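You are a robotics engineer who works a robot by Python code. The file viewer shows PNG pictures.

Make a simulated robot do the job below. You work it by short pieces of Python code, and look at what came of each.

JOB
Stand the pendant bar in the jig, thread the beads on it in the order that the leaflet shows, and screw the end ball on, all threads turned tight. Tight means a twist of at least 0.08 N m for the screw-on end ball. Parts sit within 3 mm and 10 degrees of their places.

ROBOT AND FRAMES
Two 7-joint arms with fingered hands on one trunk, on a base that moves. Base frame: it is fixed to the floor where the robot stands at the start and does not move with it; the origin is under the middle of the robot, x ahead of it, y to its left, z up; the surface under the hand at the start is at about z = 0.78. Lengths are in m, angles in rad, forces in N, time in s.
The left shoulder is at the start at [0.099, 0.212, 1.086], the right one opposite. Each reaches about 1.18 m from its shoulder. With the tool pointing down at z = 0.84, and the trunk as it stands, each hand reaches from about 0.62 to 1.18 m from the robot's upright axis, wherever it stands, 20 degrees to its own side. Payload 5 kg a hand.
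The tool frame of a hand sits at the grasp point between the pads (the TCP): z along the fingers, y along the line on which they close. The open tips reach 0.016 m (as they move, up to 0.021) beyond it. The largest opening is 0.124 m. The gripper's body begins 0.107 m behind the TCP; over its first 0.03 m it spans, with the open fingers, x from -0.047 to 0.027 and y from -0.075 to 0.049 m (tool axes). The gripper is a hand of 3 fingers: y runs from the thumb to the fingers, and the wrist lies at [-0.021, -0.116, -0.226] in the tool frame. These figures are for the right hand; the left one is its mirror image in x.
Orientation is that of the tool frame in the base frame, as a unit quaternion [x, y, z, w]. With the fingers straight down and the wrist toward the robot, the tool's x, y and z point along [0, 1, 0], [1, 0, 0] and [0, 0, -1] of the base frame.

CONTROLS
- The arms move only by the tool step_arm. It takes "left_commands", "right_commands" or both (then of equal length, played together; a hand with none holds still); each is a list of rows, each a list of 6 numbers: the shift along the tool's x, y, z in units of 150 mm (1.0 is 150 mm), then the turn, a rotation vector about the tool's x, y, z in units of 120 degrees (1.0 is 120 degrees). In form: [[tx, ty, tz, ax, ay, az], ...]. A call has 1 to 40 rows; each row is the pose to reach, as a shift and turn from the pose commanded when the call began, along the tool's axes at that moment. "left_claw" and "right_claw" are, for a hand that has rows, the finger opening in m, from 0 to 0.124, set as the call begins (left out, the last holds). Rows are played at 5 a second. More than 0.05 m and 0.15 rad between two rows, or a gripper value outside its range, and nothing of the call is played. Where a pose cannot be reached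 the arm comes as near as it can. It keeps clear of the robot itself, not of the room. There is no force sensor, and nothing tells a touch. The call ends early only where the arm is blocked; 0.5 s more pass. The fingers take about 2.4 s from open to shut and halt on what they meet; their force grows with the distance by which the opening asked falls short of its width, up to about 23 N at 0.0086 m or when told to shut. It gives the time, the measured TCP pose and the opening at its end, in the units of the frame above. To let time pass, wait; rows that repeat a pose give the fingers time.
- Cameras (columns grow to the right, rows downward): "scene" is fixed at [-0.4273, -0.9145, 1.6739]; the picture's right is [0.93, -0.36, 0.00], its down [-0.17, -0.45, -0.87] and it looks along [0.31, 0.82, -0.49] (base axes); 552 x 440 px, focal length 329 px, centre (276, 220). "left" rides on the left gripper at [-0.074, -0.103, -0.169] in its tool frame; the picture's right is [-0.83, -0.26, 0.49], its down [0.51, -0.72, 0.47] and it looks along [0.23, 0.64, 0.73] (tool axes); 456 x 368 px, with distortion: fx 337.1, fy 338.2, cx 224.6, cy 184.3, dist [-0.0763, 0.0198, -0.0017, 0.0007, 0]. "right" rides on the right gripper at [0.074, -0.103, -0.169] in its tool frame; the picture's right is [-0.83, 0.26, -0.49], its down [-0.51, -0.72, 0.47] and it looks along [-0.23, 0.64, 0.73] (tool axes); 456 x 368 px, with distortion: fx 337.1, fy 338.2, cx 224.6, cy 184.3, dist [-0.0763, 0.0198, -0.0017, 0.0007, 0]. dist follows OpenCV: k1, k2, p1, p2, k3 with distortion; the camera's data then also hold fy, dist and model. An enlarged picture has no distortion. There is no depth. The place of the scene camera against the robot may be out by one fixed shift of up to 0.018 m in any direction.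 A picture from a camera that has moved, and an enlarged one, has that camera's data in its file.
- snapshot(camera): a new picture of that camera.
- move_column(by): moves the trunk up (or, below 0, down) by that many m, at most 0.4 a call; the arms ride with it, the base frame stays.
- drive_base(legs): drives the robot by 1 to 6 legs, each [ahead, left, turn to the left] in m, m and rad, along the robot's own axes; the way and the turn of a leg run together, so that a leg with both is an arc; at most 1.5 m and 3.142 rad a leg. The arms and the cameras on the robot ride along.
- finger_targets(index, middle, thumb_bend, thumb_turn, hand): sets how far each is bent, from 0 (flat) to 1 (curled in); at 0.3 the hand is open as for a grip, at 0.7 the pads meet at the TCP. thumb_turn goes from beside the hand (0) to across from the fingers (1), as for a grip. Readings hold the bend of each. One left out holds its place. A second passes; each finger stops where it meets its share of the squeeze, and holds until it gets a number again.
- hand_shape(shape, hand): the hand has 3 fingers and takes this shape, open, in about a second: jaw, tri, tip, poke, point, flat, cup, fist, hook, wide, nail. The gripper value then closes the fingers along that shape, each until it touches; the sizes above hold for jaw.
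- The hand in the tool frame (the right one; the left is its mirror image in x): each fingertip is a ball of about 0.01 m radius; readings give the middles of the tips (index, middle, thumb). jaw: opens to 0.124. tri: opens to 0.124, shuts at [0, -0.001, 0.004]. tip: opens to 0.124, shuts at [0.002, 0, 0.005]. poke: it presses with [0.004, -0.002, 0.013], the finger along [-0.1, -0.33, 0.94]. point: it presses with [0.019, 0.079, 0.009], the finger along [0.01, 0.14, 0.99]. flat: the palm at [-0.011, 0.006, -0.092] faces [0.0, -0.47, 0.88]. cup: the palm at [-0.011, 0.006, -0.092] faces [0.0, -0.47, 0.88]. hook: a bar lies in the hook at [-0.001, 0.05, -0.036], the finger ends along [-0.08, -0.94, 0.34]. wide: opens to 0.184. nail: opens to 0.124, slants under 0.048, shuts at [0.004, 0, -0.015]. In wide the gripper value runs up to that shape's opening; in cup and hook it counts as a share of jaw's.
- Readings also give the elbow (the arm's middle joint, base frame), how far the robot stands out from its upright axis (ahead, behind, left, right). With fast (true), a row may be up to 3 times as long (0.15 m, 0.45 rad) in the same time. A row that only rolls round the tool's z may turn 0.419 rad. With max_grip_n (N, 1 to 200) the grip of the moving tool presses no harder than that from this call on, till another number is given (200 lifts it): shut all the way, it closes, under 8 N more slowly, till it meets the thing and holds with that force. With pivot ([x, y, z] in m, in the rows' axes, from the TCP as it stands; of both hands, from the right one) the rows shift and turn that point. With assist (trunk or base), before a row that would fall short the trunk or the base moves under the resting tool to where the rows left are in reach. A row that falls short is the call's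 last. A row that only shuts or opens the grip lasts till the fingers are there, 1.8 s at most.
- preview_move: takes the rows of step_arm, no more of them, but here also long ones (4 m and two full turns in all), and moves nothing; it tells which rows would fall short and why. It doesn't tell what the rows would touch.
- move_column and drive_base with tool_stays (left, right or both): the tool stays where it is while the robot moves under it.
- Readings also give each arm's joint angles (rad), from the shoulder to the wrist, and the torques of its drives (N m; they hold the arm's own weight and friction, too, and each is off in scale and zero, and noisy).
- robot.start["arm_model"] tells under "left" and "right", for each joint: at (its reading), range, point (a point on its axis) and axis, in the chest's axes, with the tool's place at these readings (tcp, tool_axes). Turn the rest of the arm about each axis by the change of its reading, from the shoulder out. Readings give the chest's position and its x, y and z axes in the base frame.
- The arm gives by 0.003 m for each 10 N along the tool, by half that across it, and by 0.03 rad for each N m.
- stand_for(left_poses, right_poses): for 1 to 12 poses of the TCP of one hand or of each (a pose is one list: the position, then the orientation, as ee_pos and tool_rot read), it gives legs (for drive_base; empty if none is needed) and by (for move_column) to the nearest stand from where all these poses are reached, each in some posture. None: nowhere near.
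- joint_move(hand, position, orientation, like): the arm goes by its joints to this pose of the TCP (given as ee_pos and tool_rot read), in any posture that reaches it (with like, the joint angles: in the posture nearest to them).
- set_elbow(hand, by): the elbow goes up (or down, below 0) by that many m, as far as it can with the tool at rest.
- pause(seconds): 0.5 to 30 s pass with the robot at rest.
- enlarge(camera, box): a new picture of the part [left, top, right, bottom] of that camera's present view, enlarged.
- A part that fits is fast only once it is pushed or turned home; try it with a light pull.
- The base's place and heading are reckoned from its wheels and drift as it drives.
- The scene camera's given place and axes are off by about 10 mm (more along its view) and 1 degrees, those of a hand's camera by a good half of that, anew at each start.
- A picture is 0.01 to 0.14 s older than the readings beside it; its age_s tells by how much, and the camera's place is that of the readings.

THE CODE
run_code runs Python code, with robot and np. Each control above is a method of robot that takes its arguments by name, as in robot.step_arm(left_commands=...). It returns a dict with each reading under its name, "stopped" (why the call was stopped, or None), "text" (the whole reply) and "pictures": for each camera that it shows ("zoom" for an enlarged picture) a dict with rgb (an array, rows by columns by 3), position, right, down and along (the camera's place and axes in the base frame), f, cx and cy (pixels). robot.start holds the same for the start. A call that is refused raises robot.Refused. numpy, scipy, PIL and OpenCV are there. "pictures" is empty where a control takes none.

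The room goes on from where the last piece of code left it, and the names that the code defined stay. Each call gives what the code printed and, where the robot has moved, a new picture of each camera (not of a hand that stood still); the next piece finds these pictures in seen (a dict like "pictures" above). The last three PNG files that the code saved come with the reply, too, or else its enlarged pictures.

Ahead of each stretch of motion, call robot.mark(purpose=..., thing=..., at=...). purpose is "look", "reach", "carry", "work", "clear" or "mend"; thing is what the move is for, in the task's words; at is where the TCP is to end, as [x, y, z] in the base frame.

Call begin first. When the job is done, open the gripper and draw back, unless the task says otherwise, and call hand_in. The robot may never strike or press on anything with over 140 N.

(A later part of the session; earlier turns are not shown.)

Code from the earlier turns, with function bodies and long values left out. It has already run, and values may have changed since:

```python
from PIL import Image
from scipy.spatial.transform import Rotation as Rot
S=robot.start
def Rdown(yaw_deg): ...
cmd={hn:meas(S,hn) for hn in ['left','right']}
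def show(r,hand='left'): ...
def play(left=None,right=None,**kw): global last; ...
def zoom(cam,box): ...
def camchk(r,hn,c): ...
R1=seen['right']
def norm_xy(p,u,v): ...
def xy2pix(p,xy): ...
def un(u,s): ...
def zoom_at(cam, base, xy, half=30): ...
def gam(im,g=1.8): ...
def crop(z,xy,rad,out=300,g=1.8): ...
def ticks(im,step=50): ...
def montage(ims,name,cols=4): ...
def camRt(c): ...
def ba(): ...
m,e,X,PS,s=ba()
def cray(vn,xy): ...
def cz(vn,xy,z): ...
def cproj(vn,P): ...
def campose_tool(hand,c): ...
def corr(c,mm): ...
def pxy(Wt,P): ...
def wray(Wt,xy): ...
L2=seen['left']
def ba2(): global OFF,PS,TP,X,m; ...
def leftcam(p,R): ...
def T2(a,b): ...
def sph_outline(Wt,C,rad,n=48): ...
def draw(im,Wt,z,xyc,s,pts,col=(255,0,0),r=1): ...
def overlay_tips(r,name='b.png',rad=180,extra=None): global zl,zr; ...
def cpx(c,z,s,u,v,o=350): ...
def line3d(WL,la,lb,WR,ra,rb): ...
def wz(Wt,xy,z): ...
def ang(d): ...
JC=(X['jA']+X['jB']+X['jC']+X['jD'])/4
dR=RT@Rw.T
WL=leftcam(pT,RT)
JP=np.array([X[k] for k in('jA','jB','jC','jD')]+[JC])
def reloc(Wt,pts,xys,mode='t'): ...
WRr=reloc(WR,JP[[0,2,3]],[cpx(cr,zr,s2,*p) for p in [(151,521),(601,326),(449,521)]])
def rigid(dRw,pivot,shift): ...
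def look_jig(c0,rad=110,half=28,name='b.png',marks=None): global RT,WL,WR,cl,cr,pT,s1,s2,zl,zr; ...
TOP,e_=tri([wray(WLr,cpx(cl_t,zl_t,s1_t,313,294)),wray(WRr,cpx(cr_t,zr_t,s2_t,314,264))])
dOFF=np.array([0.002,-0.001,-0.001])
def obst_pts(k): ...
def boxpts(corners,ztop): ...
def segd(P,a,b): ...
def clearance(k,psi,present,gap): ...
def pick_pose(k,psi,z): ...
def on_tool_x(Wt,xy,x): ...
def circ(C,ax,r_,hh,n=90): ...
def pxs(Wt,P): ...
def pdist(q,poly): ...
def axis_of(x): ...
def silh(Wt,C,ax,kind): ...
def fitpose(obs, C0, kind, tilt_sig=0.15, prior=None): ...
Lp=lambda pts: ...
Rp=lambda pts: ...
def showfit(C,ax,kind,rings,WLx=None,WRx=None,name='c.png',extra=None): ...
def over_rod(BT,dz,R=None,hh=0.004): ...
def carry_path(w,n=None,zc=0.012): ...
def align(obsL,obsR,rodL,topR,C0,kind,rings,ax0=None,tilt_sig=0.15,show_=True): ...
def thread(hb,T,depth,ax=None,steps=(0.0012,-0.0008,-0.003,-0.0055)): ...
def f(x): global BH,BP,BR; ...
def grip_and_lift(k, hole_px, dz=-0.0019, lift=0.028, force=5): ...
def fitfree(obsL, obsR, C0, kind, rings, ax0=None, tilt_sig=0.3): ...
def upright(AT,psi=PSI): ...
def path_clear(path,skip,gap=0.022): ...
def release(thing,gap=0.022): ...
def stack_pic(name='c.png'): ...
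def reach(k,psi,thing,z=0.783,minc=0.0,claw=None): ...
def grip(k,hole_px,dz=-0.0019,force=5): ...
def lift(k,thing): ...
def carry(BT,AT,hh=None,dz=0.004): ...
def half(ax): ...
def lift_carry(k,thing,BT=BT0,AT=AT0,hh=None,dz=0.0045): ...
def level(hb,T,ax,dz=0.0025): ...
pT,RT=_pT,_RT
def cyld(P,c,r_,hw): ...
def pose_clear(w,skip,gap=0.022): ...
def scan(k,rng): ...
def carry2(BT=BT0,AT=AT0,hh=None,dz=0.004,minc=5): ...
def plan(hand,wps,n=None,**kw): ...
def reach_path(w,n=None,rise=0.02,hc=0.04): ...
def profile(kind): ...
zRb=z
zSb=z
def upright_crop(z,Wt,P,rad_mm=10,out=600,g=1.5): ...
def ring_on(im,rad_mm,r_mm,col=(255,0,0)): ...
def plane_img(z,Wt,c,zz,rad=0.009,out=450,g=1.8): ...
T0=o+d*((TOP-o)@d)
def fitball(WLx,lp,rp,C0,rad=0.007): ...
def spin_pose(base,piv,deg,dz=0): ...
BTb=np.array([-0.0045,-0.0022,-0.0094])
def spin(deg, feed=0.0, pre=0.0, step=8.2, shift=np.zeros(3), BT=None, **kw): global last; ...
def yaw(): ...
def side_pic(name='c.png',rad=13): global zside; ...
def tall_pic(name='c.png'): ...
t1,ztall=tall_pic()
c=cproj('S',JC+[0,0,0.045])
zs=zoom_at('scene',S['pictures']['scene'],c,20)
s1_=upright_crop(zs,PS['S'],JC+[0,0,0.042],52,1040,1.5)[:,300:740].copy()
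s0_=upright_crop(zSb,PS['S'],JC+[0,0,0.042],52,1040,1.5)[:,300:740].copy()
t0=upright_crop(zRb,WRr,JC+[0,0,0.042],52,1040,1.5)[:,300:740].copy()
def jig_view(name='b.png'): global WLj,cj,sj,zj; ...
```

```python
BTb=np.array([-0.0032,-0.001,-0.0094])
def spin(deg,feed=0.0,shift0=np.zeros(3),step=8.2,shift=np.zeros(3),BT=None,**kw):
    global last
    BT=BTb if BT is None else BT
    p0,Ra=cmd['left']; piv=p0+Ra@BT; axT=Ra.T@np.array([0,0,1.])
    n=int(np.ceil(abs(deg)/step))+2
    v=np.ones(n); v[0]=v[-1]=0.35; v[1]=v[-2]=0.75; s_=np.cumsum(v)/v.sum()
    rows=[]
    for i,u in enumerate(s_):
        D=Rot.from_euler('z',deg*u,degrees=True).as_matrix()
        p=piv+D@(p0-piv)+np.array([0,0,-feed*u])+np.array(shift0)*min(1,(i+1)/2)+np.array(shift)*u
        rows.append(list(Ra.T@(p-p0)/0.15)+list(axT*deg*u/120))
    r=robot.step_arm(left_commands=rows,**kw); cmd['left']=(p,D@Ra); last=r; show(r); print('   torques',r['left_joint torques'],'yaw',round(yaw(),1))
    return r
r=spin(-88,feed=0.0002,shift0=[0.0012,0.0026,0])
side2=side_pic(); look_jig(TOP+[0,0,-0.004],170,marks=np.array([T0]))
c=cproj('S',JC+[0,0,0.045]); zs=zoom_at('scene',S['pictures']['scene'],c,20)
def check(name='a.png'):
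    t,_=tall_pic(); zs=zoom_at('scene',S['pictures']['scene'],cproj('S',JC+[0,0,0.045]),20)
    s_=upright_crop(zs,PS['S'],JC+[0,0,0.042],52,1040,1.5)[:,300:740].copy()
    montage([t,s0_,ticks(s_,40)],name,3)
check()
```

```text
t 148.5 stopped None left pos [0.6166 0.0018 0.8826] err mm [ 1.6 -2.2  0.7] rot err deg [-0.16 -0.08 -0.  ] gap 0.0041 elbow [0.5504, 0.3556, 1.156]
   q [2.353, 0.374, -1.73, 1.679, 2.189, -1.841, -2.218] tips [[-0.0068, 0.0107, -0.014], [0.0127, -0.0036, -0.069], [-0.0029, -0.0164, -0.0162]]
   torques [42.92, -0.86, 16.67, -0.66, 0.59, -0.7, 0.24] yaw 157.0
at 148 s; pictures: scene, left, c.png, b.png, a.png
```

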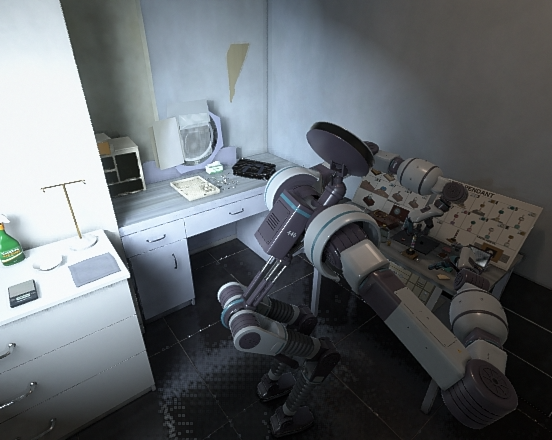

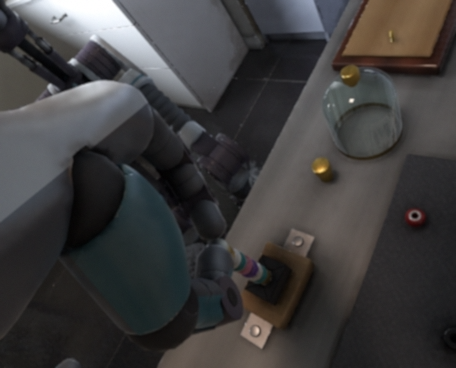

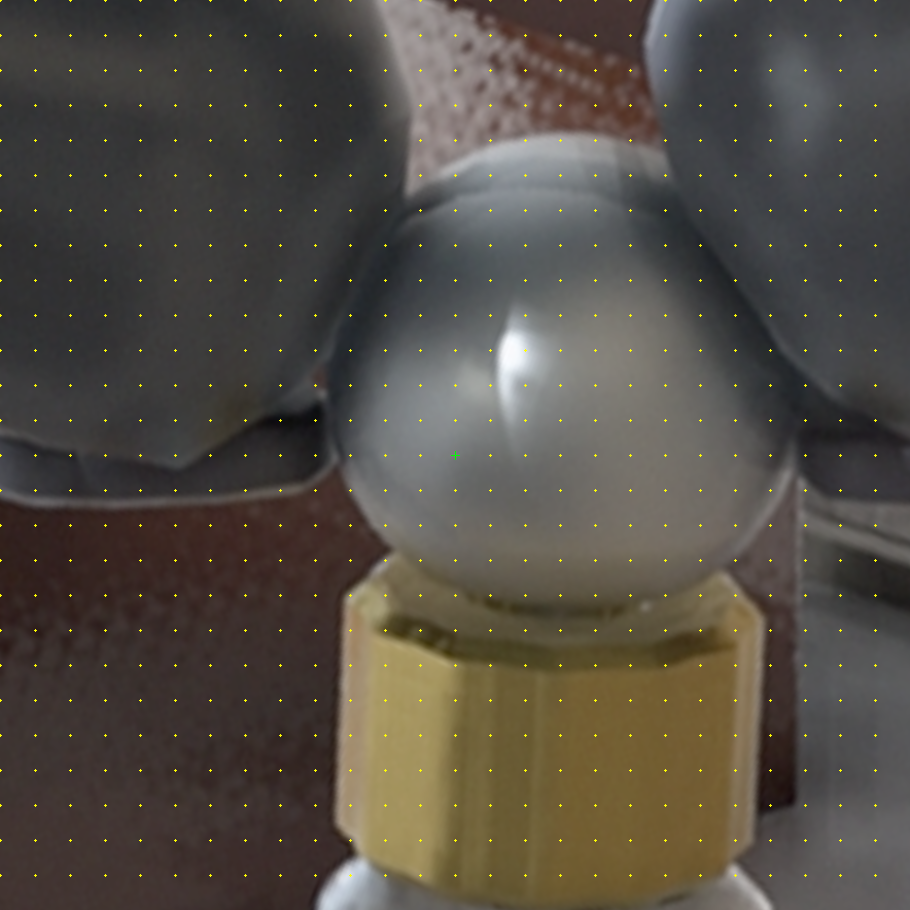

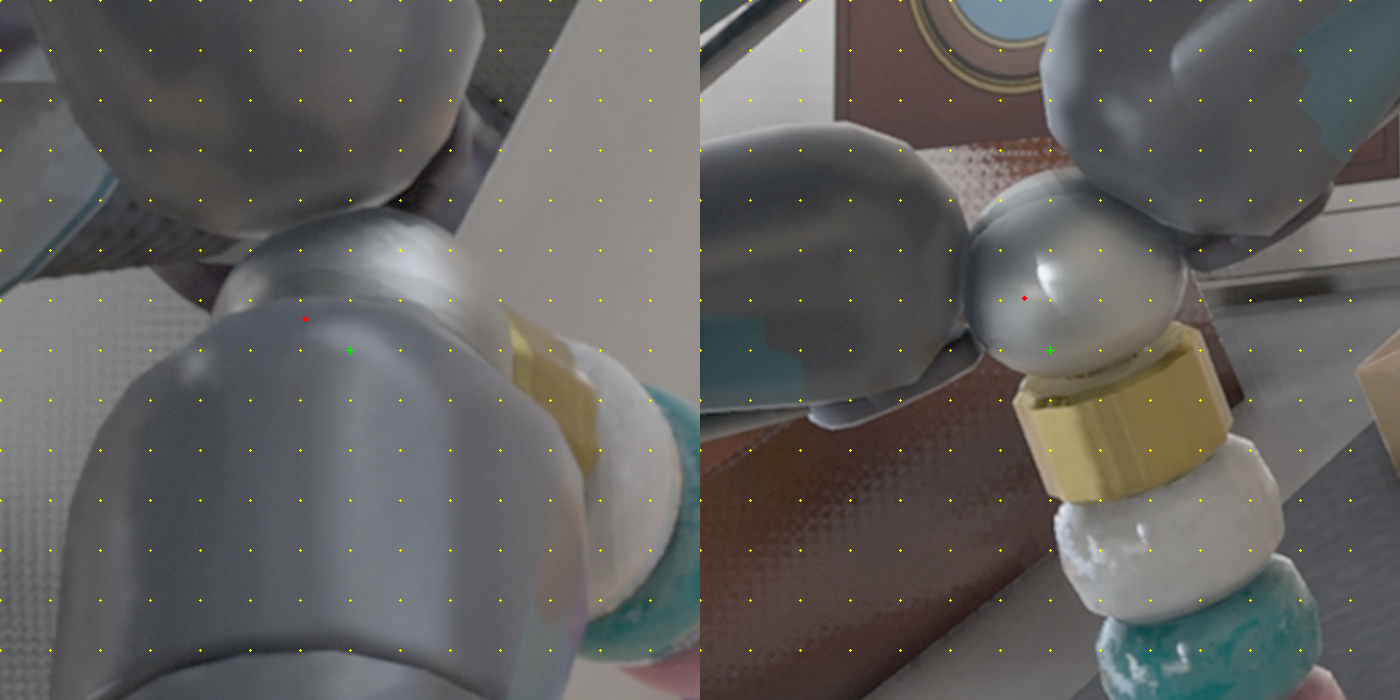

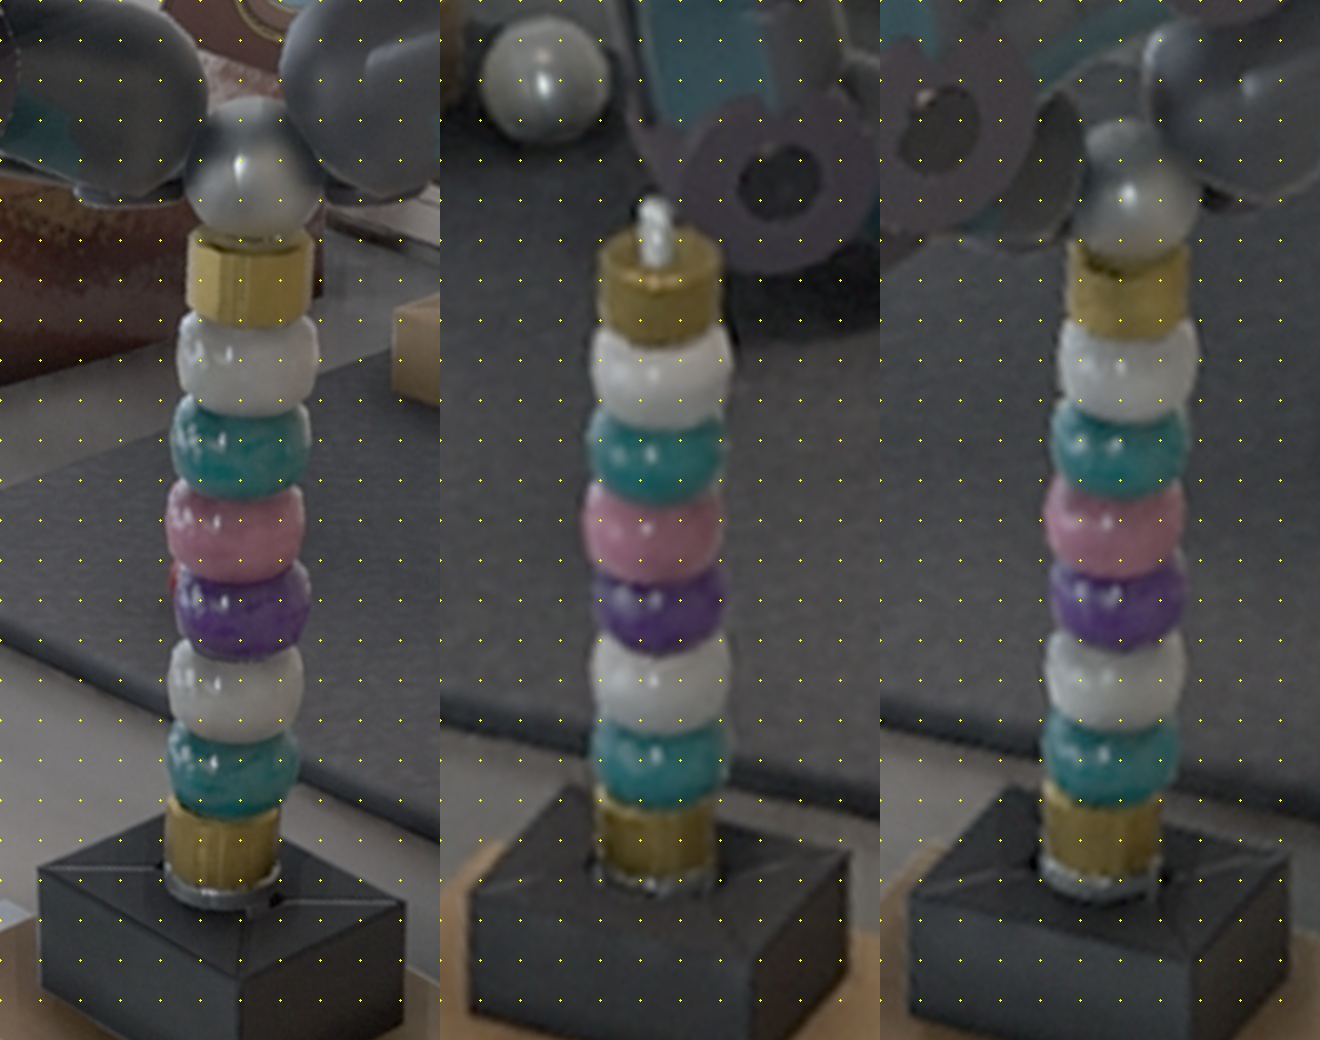

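```python
p0,Ra=cmd['left']; A203=p0+Ra@BTb+np.array([-0.0026,0.0012,0]); print(A203)
AT_={-203:A203[:2],-115:A203[:2]+[0.0026,-0.0012],-25:A203[:2]+[0.00205,-0.0016]}
PSI_=-203.0
def at_axis(A,psi,z):
    R=Rdown(psi); p=np.array([A[0],A[1],0])-R@BTb; p[2]=z; return p,R
def roll(deg,step=18.0,**kw):
    global last,PSI_
    p0,Ra=cmd['left']; piv=p0+Ra@BTb
    n=int(np.ceil(abs(deg)/step))+1
    v=np.ones(n); v[0]=v[-1]=0.5; s_=np.cumsum(v)/v.sum()
    rows=[[0,0,0,0,0,-deg*u/120] for u in s_]
    r=robot.step_arm(left_commands=rows,pivot=list(map(float,BTb)),**kw)
    D=Rot.from_euler('z',deg,degrees=True).as_matrix(); cmd['left']=(piv+D@(p0-piv),D@Ra); last=r; PSI_+=deg; show(r); print('   torques',r['left_joint torques'],'psi',PSI_); return r
robot.mark(purpose='work',thing='screw-on end ball',at=[0.615,0.008,0.879])
Am=(AT_[-203]+AT_[-25])/2
w=at_axis(Am,-203,0.8805)
r=play([w,w],left_claw=0.032)
side3=side_pic(); check()
print(robot.preview_move(left_commands=[[0,0,0,0,0,-a/120] for a in np.linspace(15,265,16)],pivot=list(map(float,BTb)))['text'][:300])
```

```text
[0.6143 0.0079 0.8913]
t 149.3 stopped None left pos [0.6149 0.0042 0.8799] err mm [ 1.7 -0.3 -0.6] rot err deg [ 0.06 -0.1  -0.  ] gap 0.0077 elbow [0.5531, 0.3471, 1.1652]
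   q [2.379, 0.361, -1.765, 1.667, 2.225, -1.841, -2.232] tips [[-0.006, 0.0115, -0.0135], [0.0127, -0.0036, -0.069], [-0.0026, -0.0179, -0.0155]]
every row is in reach
left fingertips at the last pose, as now bent (base frame): [[0.629, 0.028, 0.894], [0.601, 0.012, 0.943], [0.605, -0.015, 0.895]]
at 150 s; pictures: scene, left, c.png, a.png
```

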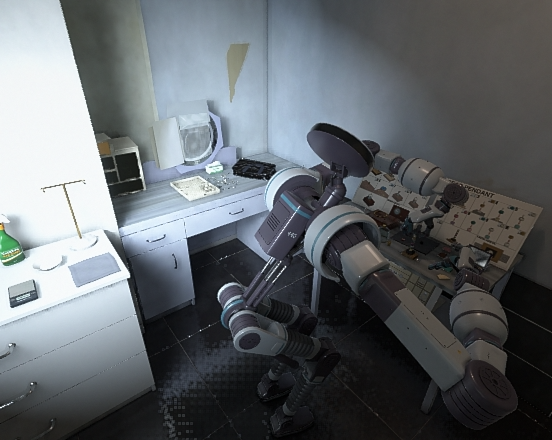

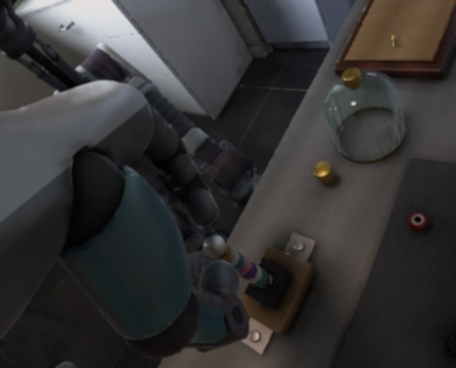

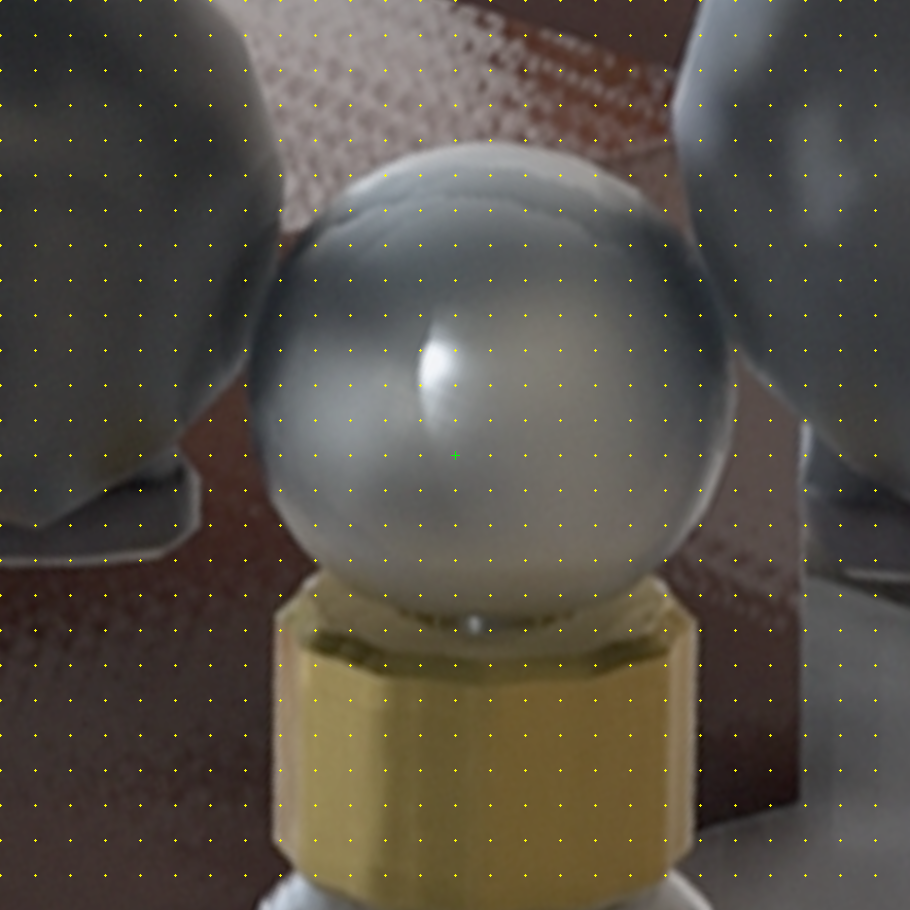

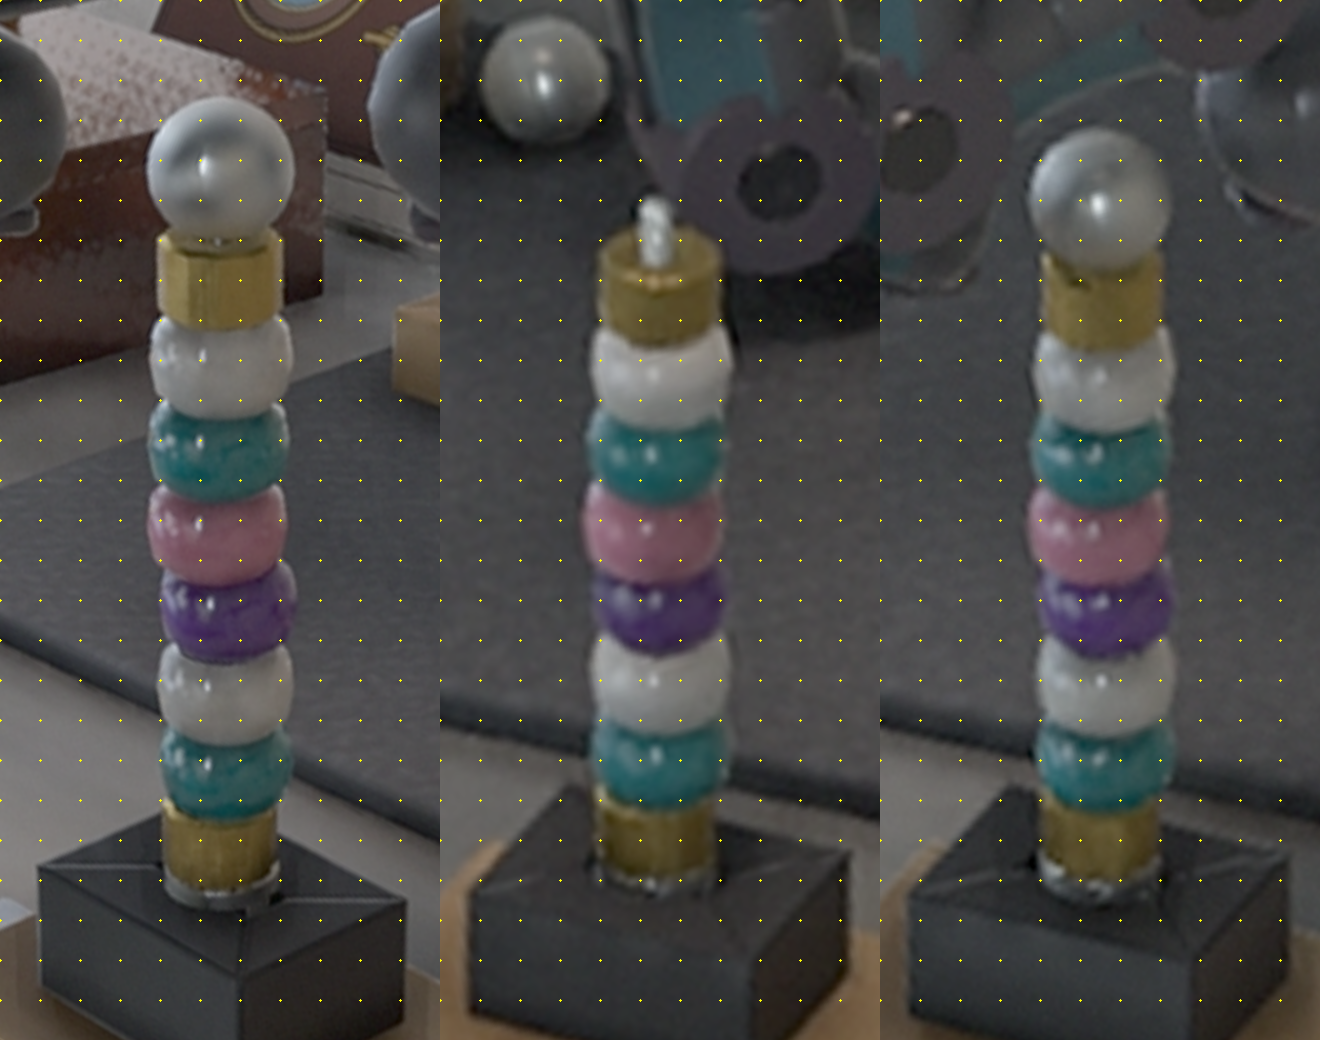

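```python
print(cmd['left'][0], PSI_, yaw())
print({k:v for k,v in last.items() if k not in ('pictures','text')})
```

```text
[0.6132 0.0045 0.8805] -203.0 157.0
{'stopped': None, 'clock': 149.3, 'left_ee_pos': [0.6149, 0.0042, 0.8799], 'left_tool_rot': [-0.552, 0.834, 0.0, 0.001], 'left_finger_gap': 0.0077, 'left_shape': 'nail', 'left_bend': [0.74, 1.0, 0.5, 1.0], 'left_fingertips': [[-0.006, 0.0115, -0.0135], [0.0127, -0.0036, -0.069], [-0.0026, -0.0179, -0.0155]], 'left_joint angles': [2.379, 0.361, -1.765, 1.667, 2.225, -1.841, -2.232], 'left_joint torques': [43.48, -0.2, 15.79, -0.56, 0.76, -0.62, 0.17], 'left_elbow': [0.5531, 0.3471, 1.1652], 'right_ee_pos': [0.6279, -0.1545, 0.8805], 'right_tool_rot': [0.5, 0.722, 0.427, -0.217], 'right_finger_gap': 0.1237, 'right_shape': 'jaw', 'right_bend': [0.3, 0.3, 0.3, 0.97], 'right_fingertips': [[0.0091, 0.0708, 0.0043], [-0.0157, 0.0715, 0.0053], [-0.0004, -0.0713, 0.0024]], 'right_joint angles': [0.958, 1.29, -0.572, 2.257, -1.653, 0.199, -2.56], 'right_joint torques': [18.84, 19.24, 13.34, 5.77, -0.29, -1.27, -0.22], 'right_elbow': [0.1746, -0.6659, 0.9526], "left joints allow a turn about the tool's z of": [0.873, -2.269], 'trunk travel left (down, up)': [-0.281, 0.283], 'robot x, y, heading': [-0.002, 0.0005, 0.002], 'stands out': [0.789, 0.297, 0.428, 0.757], 'chest position': [0.0824, 0.0, 1.0992], 'chest axes': [[0.8083, -0.0001, -0.5888], [-0.0001, 1.0, -0.0003], [0.5888, 0.0003, 0.8083]]}
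at 150 s; pictures: none, as the robot has not moved
```

```python
r=robot.snapshot(camera='left')
print({k:v for k,v in r.items() if k not in ('pictures','text') and k.startswith('left')})
look_jig(T0,rad=110)
side_pic('c.png')
print(pT, pT+RT@BTb)
```

```text
{}
[0.6152 0.0035 0.8795] [0.6174 0.0061 0.8889]
at 150 s; pictures: b.png, c.png
```

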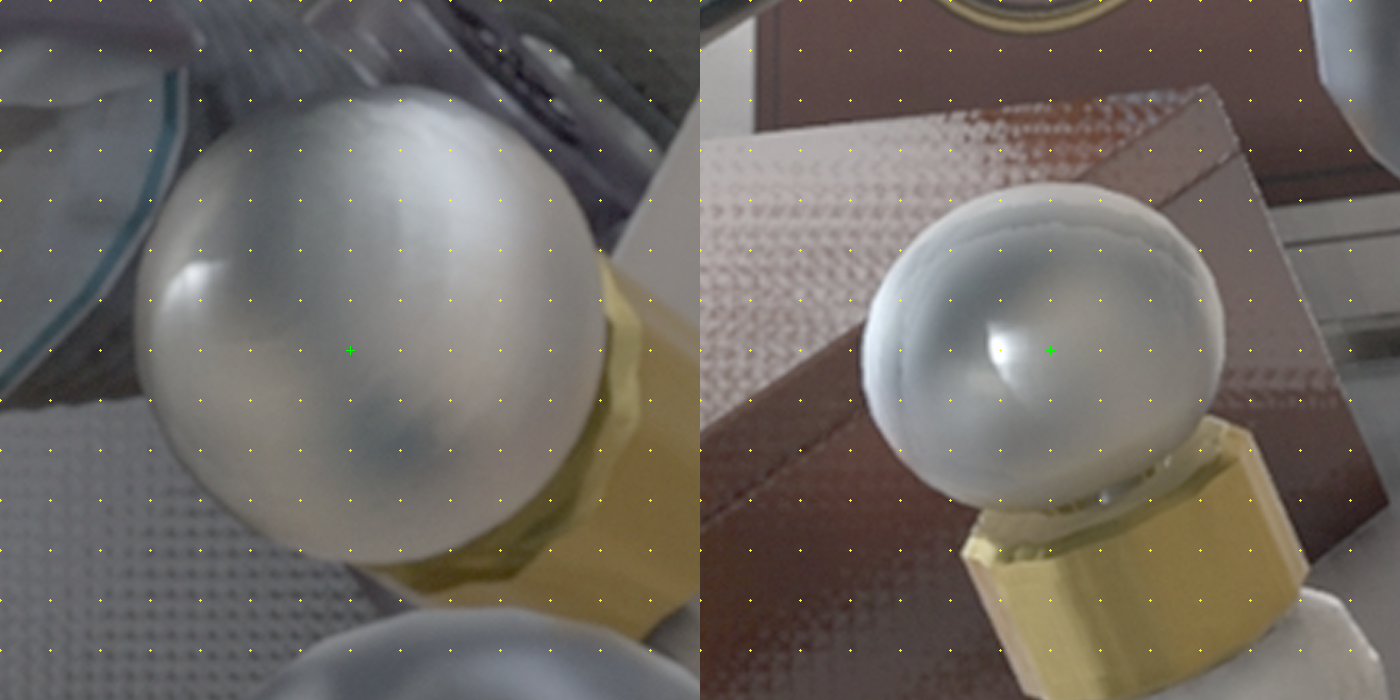

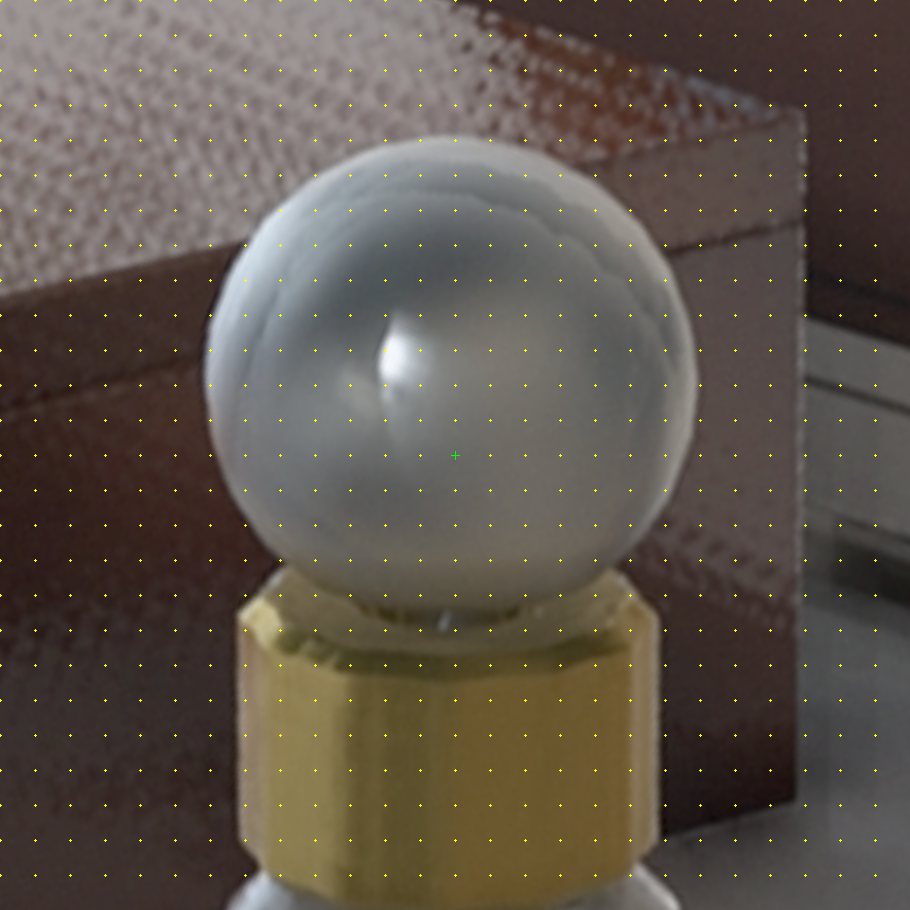

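```python
robot.mark(purpose='work',thing='screw-on end ball',at=[0.619,0.008,0.8795])
try:
    r=roll(265)
    print(r['stopped'], r['left_joint angles'], r['left_elbow'], r['left_finger_gap'], r['left_fingertips'])
except robot.Refused as e:
    print('refused',e)
look_jig(T0,rad=130)
```

```text
t 153.6 stopped None left pos [0.6151 0.0096 0.8801] err mm [ 2.1  0.2 -0.4] rot err deg [-0.28 -0.17 -0.02] gap 0.0319 elbow [0.5305, 0.3325, 1.2638]
   q [2.606, 0.321, -1.951, 2.072, 1.552, -1.773, 2.737] tips [[-0.0045, 0.0262, -0.014], [0.0136, -0.0037, -0.0575], [-0.0017, -0.0265, -0.0162]]
   torques [38.67, 0.05, 14.24, -3.49, -0.56, -1.08, 0.22] psi 62.0
None [2.606, 0.321, -1.951, 2.072, 1.552, -1.773, 2.737] [0.5305, 0.3325, 1.2638] 0.0319 [[-0.0045, 0.0262, -0.014], [0.0136, -0.0037, -0.0575], [-0.0017, -0.0265, -0.0162]]
at 154 s; pictures: scene, left, b.png
```

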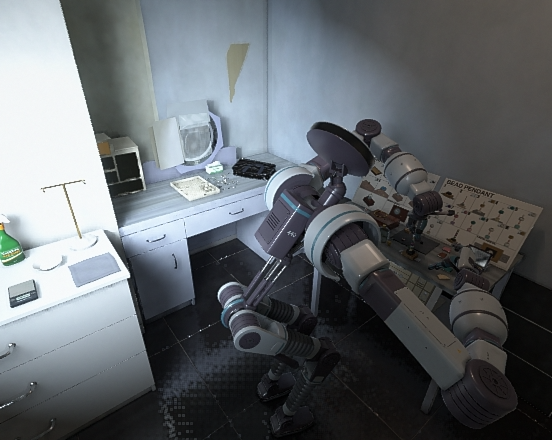

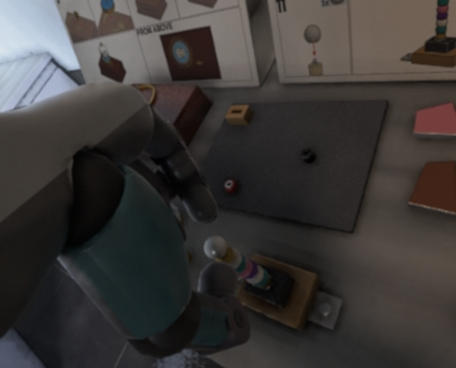

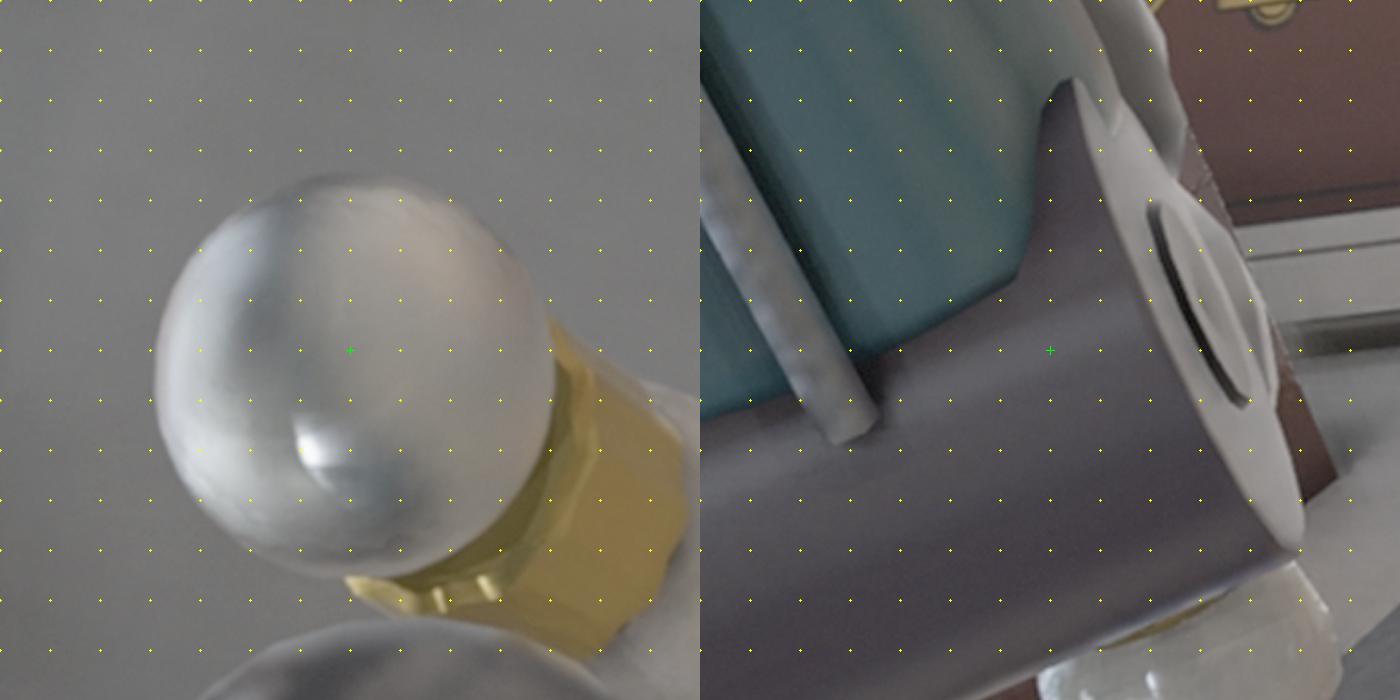

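```python
B=wz(WL,Lp([(355,376)])[0],0.8893); print(B, RT.T@(B-pT))
print('pivot cmd',cmd['left'][0]+cmd['left'][1]@BTb, cmd['left'][0])
for k,v in AT_.items(): print(k,v)
```

```text
[0.6174 0.0042 0.8893] [-0.0041 -0.0027 -0.0098]
pivot cmd [0.6154 0.0071 0.8899] [0.613  0.0094 0.8805]
-203 [0.6143 0.0079]
-115 [0.6169 0.0067]
-25 [0.6164 0.0063]
at 154 s; pictures: none, as the robot has not moved
```

```python
AT_[62]=np.array([0.6150,0.0054])
robot.mark(purpose='work',thing='screw-on end ball',at=[0.6147,0.0067,0.8777])
pose=at_axis(AT_[62],62,0.8787)
r=play([pose],left_claw=0.022,max_grip_n=9)
r=play([pose],left_claw=0.0,max_grip_n=9)
print(r['left_joint torques'])
look_jig(T0,rad=160)
```

```text
t 154.3 stopped None left pos [0.6143 0.0076 0.8769] err mm [ 1.7 -0.2 -1.8] rot err deg [ 0.    0.   -0.24] gap 0.0271 elbow [0.5287, 0.3281, 1.266]
   q [2.602, 0.316, -1.953, 2.07, 1.55, -1.773, 2.737] tips [[-0.0056, 0.0221, -0.0141], [0.0136, -0.0037, -0.0575], [-0.003, -0.0242, -0.017]]
t 156.0 stopped None left pos [0.6142 0.0076 0.8769] err mm [ 1.6 -0.2 -1.8] rot err deg [ 0.    0.   -0.24] gap 0.0076 elbow [0.5287, 0.3281, 1.266]
   q [2.602, 0.316, -1.953, 2.07, 1.55, -1.773, 2.737] tips [[-0.0063, 0.0115, -0.015], [0.0132, -0.0046, -0.0641], [-0.0031, -0.0167, -0.0172]]
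[39.6, -0.11, 15.3, -2.95, -0.64, -1.03, 0.17]
at 156 s; pictures: scene, left, b.png
```

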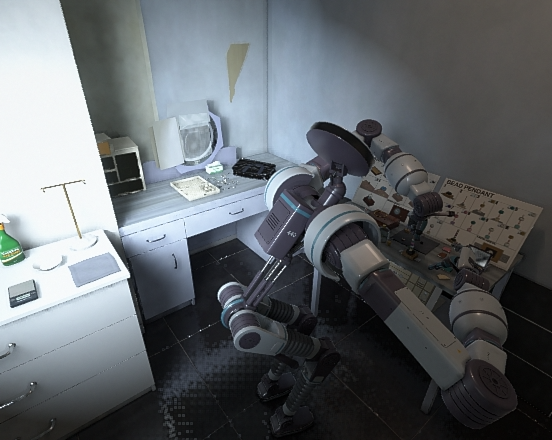

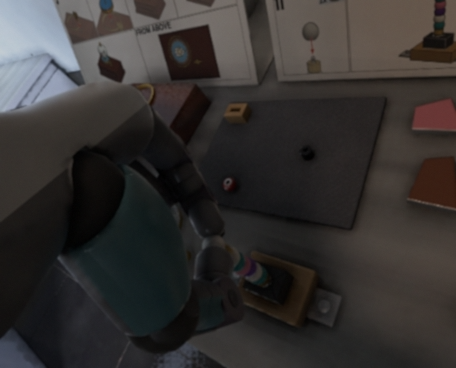

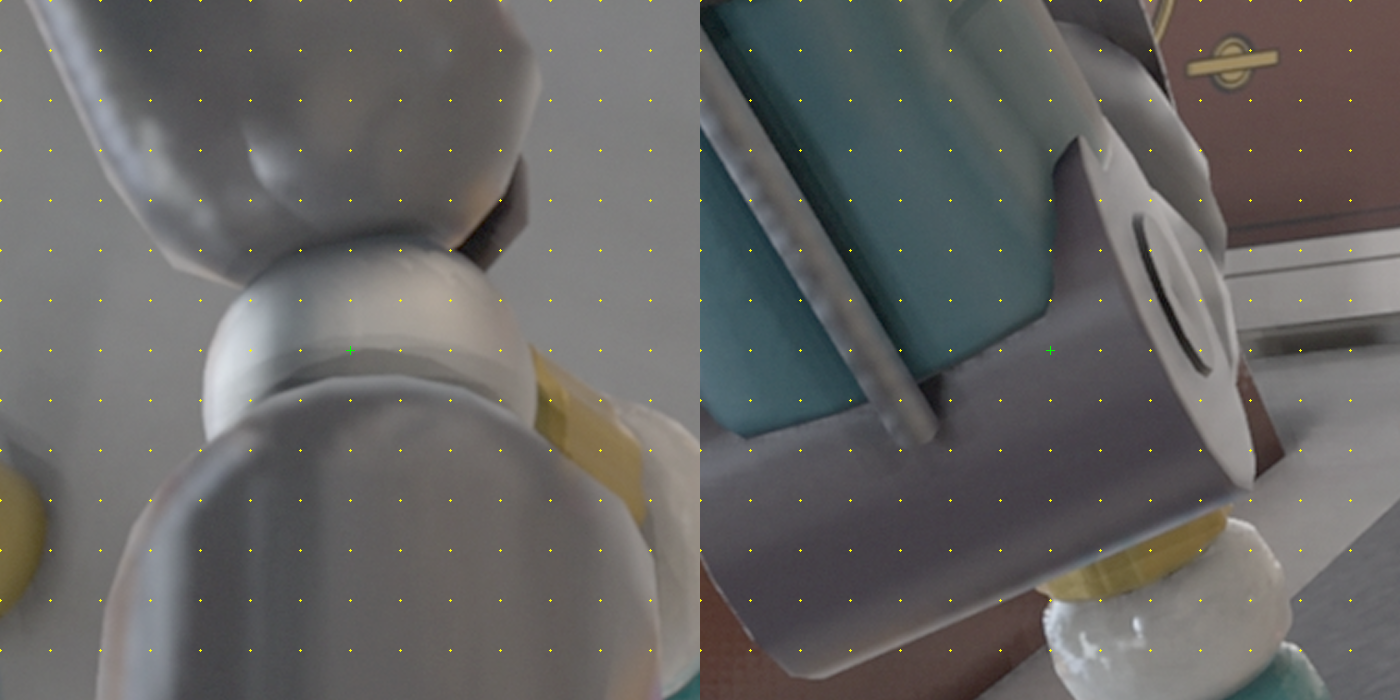

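```python
B=wz(WL,Lp([(371,400)])[0],0.8893); print(B, RT.T@(B-pT))
B=wz(WL,Lp([(371,400)])[0],0.8893+0.0008); print(B, RT.T@(B-pT))
look_jig(T0,rad=260,half=45,marks=[JC+np.array([0,0,h]) for h in (0,0.02,0.04,0.06)]+[T0])
check('a.png')
```

```text
[0.617  0.0025 0.8893] [-0.0041 -0.0027 -0.0116]
[0.617  0.0019 0.8901] [-0.0044 -0.0032 -0.0124]
at 156 s; pictures: b.png, a.png
```

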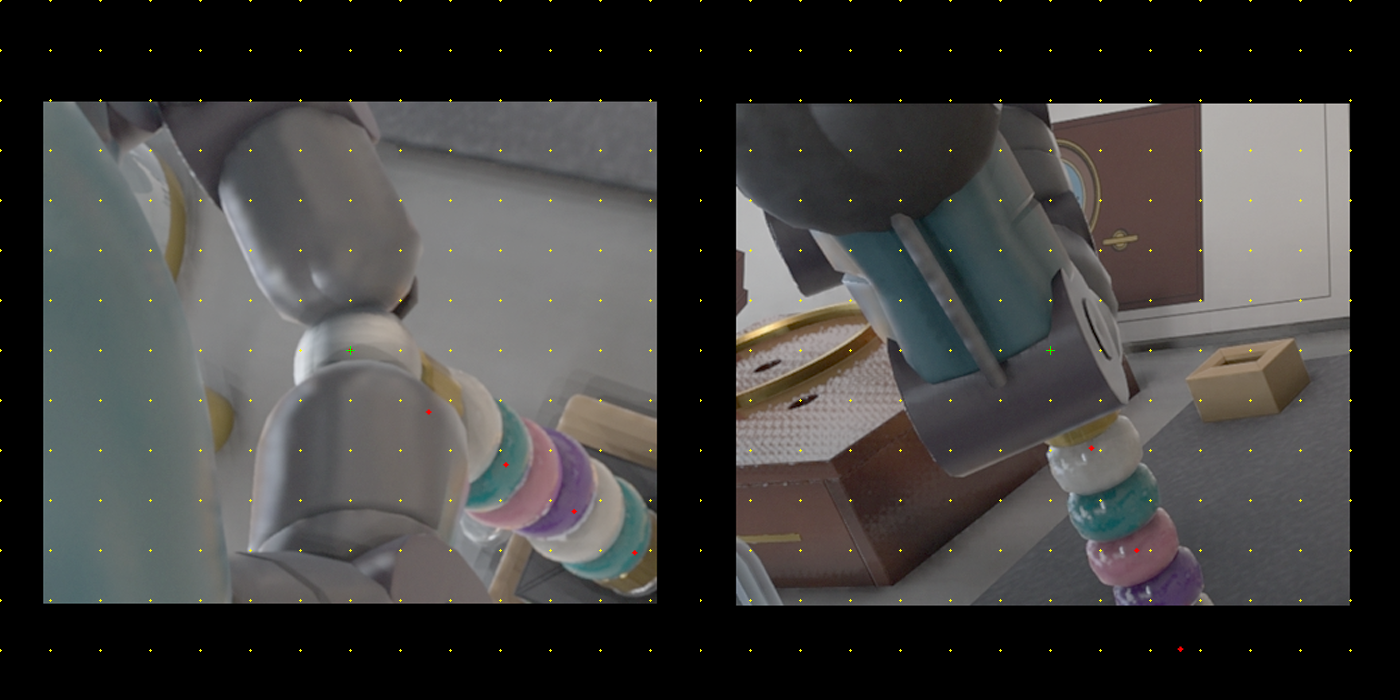

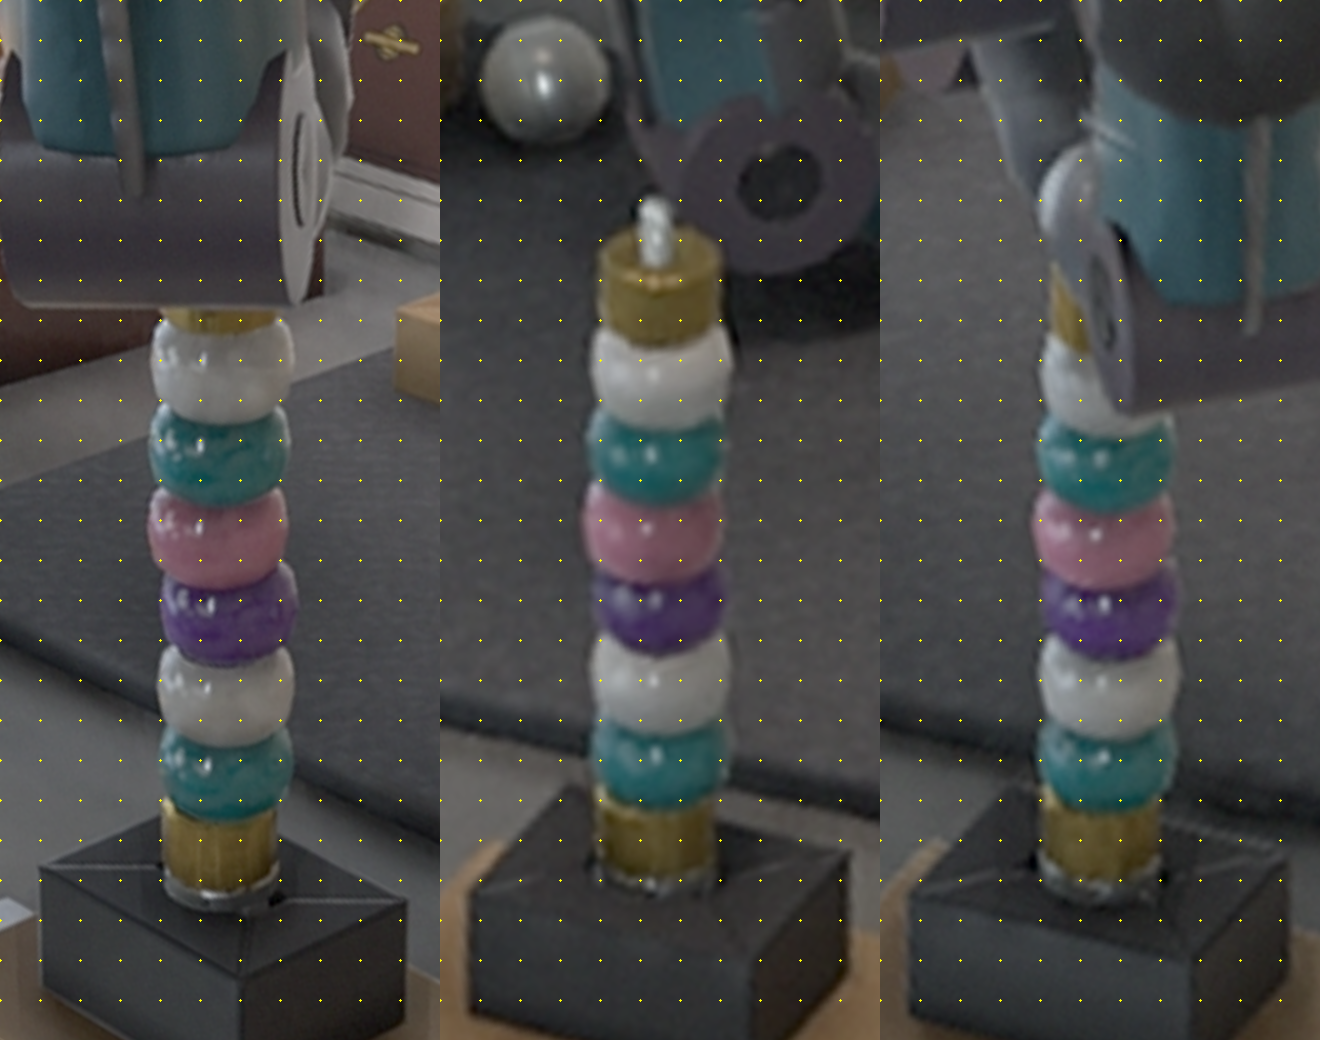

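```python
BT2=np.array([-0.0041,-0.0027,-0.0116])
AX2={-203:(0.6161,0.0075),-115:(0.6163,0.0078),-25:(0.6150,0.0061),62:(0.6153,0.0051)}
def axpose(psi,z,BT=None):
    BT=BT2 if BT is None else BT
    ks=sorted(AX2); A=np.array([np.interp(psi,ks,[AX2[k][i] for k in ks]) for i in (0,1)])
    R=Rdown(psi); p=np.array([A[0],A[1],0])-R@BT; p[2]=z; return p,R
def stroke(psi1,z1,step=8.3,BT=None,**kw):
    global last,PSI_
    p0,Ra=cmd['left']; axT=Ra.T@np.array([0,0,1.]); deg=psi1-PSI_
    n=int(np.ceil(abs(deg)/step))+2
    v=np.ones(n); v[0]=v[-1]=0.35; v[1]=v[-2]=0.75; s_=np.cumsum(v)/v.sum()
    rows=[]
    for u in s_:
        p,R=axpose(PSI_+deg*u,p0[2]+(z1-p0[2])*u,BT)
        rows.append(list(Ra.T@(p-p0)/0.15)+list(axT*deg*u/120))
    r=robot.step_arm(left_commands=rows,**kw); cmd['left']=(p,R); PSI_=psi1; last=r; show(r); print('   torques',r['left_joint torques'],'psi',PSI_)
    return r
print(np.round(cmd['left'][1]-Rdown(62),4), axpose(62,0.8787)[0], cmd['left'][0])
robot.mark(purpose='work',thing='screw-on end ball',at=[float(v) for v in axpose(-203,0.8783)[0]+dOFF])
r=stroke(-203,0.8783)
look_jig(T0,rad=160)
side_pic('c.png'); check('a.png')
```

```text
[[0. 0. 0.]
 [0. 0. 0.]
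 [0. 0. 0.]] [0.6129 0.0094 0.8787] [0.6126 0.0078 0.8787]
t 163.3 stopped None left pos [0.6125 0.0034 0.8781] err mm [ 0.5 -1.4 -0.2] rot err deg [-0.13  0.19 -0.  ] gap 0.0043 elbow [0.5526, 0.3478, 1.1617]
   q [2.372, 0.363, -1.765, 1.669, 2.224, -1.836, -2.232] tips [[-0.0062, 0.0102, -0.0142], [0.0132, -0.0032, -0.0702], [-0.0034, -0.0156, -0.0172]]
   torques [43.24, -1.03, 16.3, -0.5, 0.69, -0.61, 0.17] psi -203
at 163 s; pictures: scene, left, b.png, c.png, a.png
```

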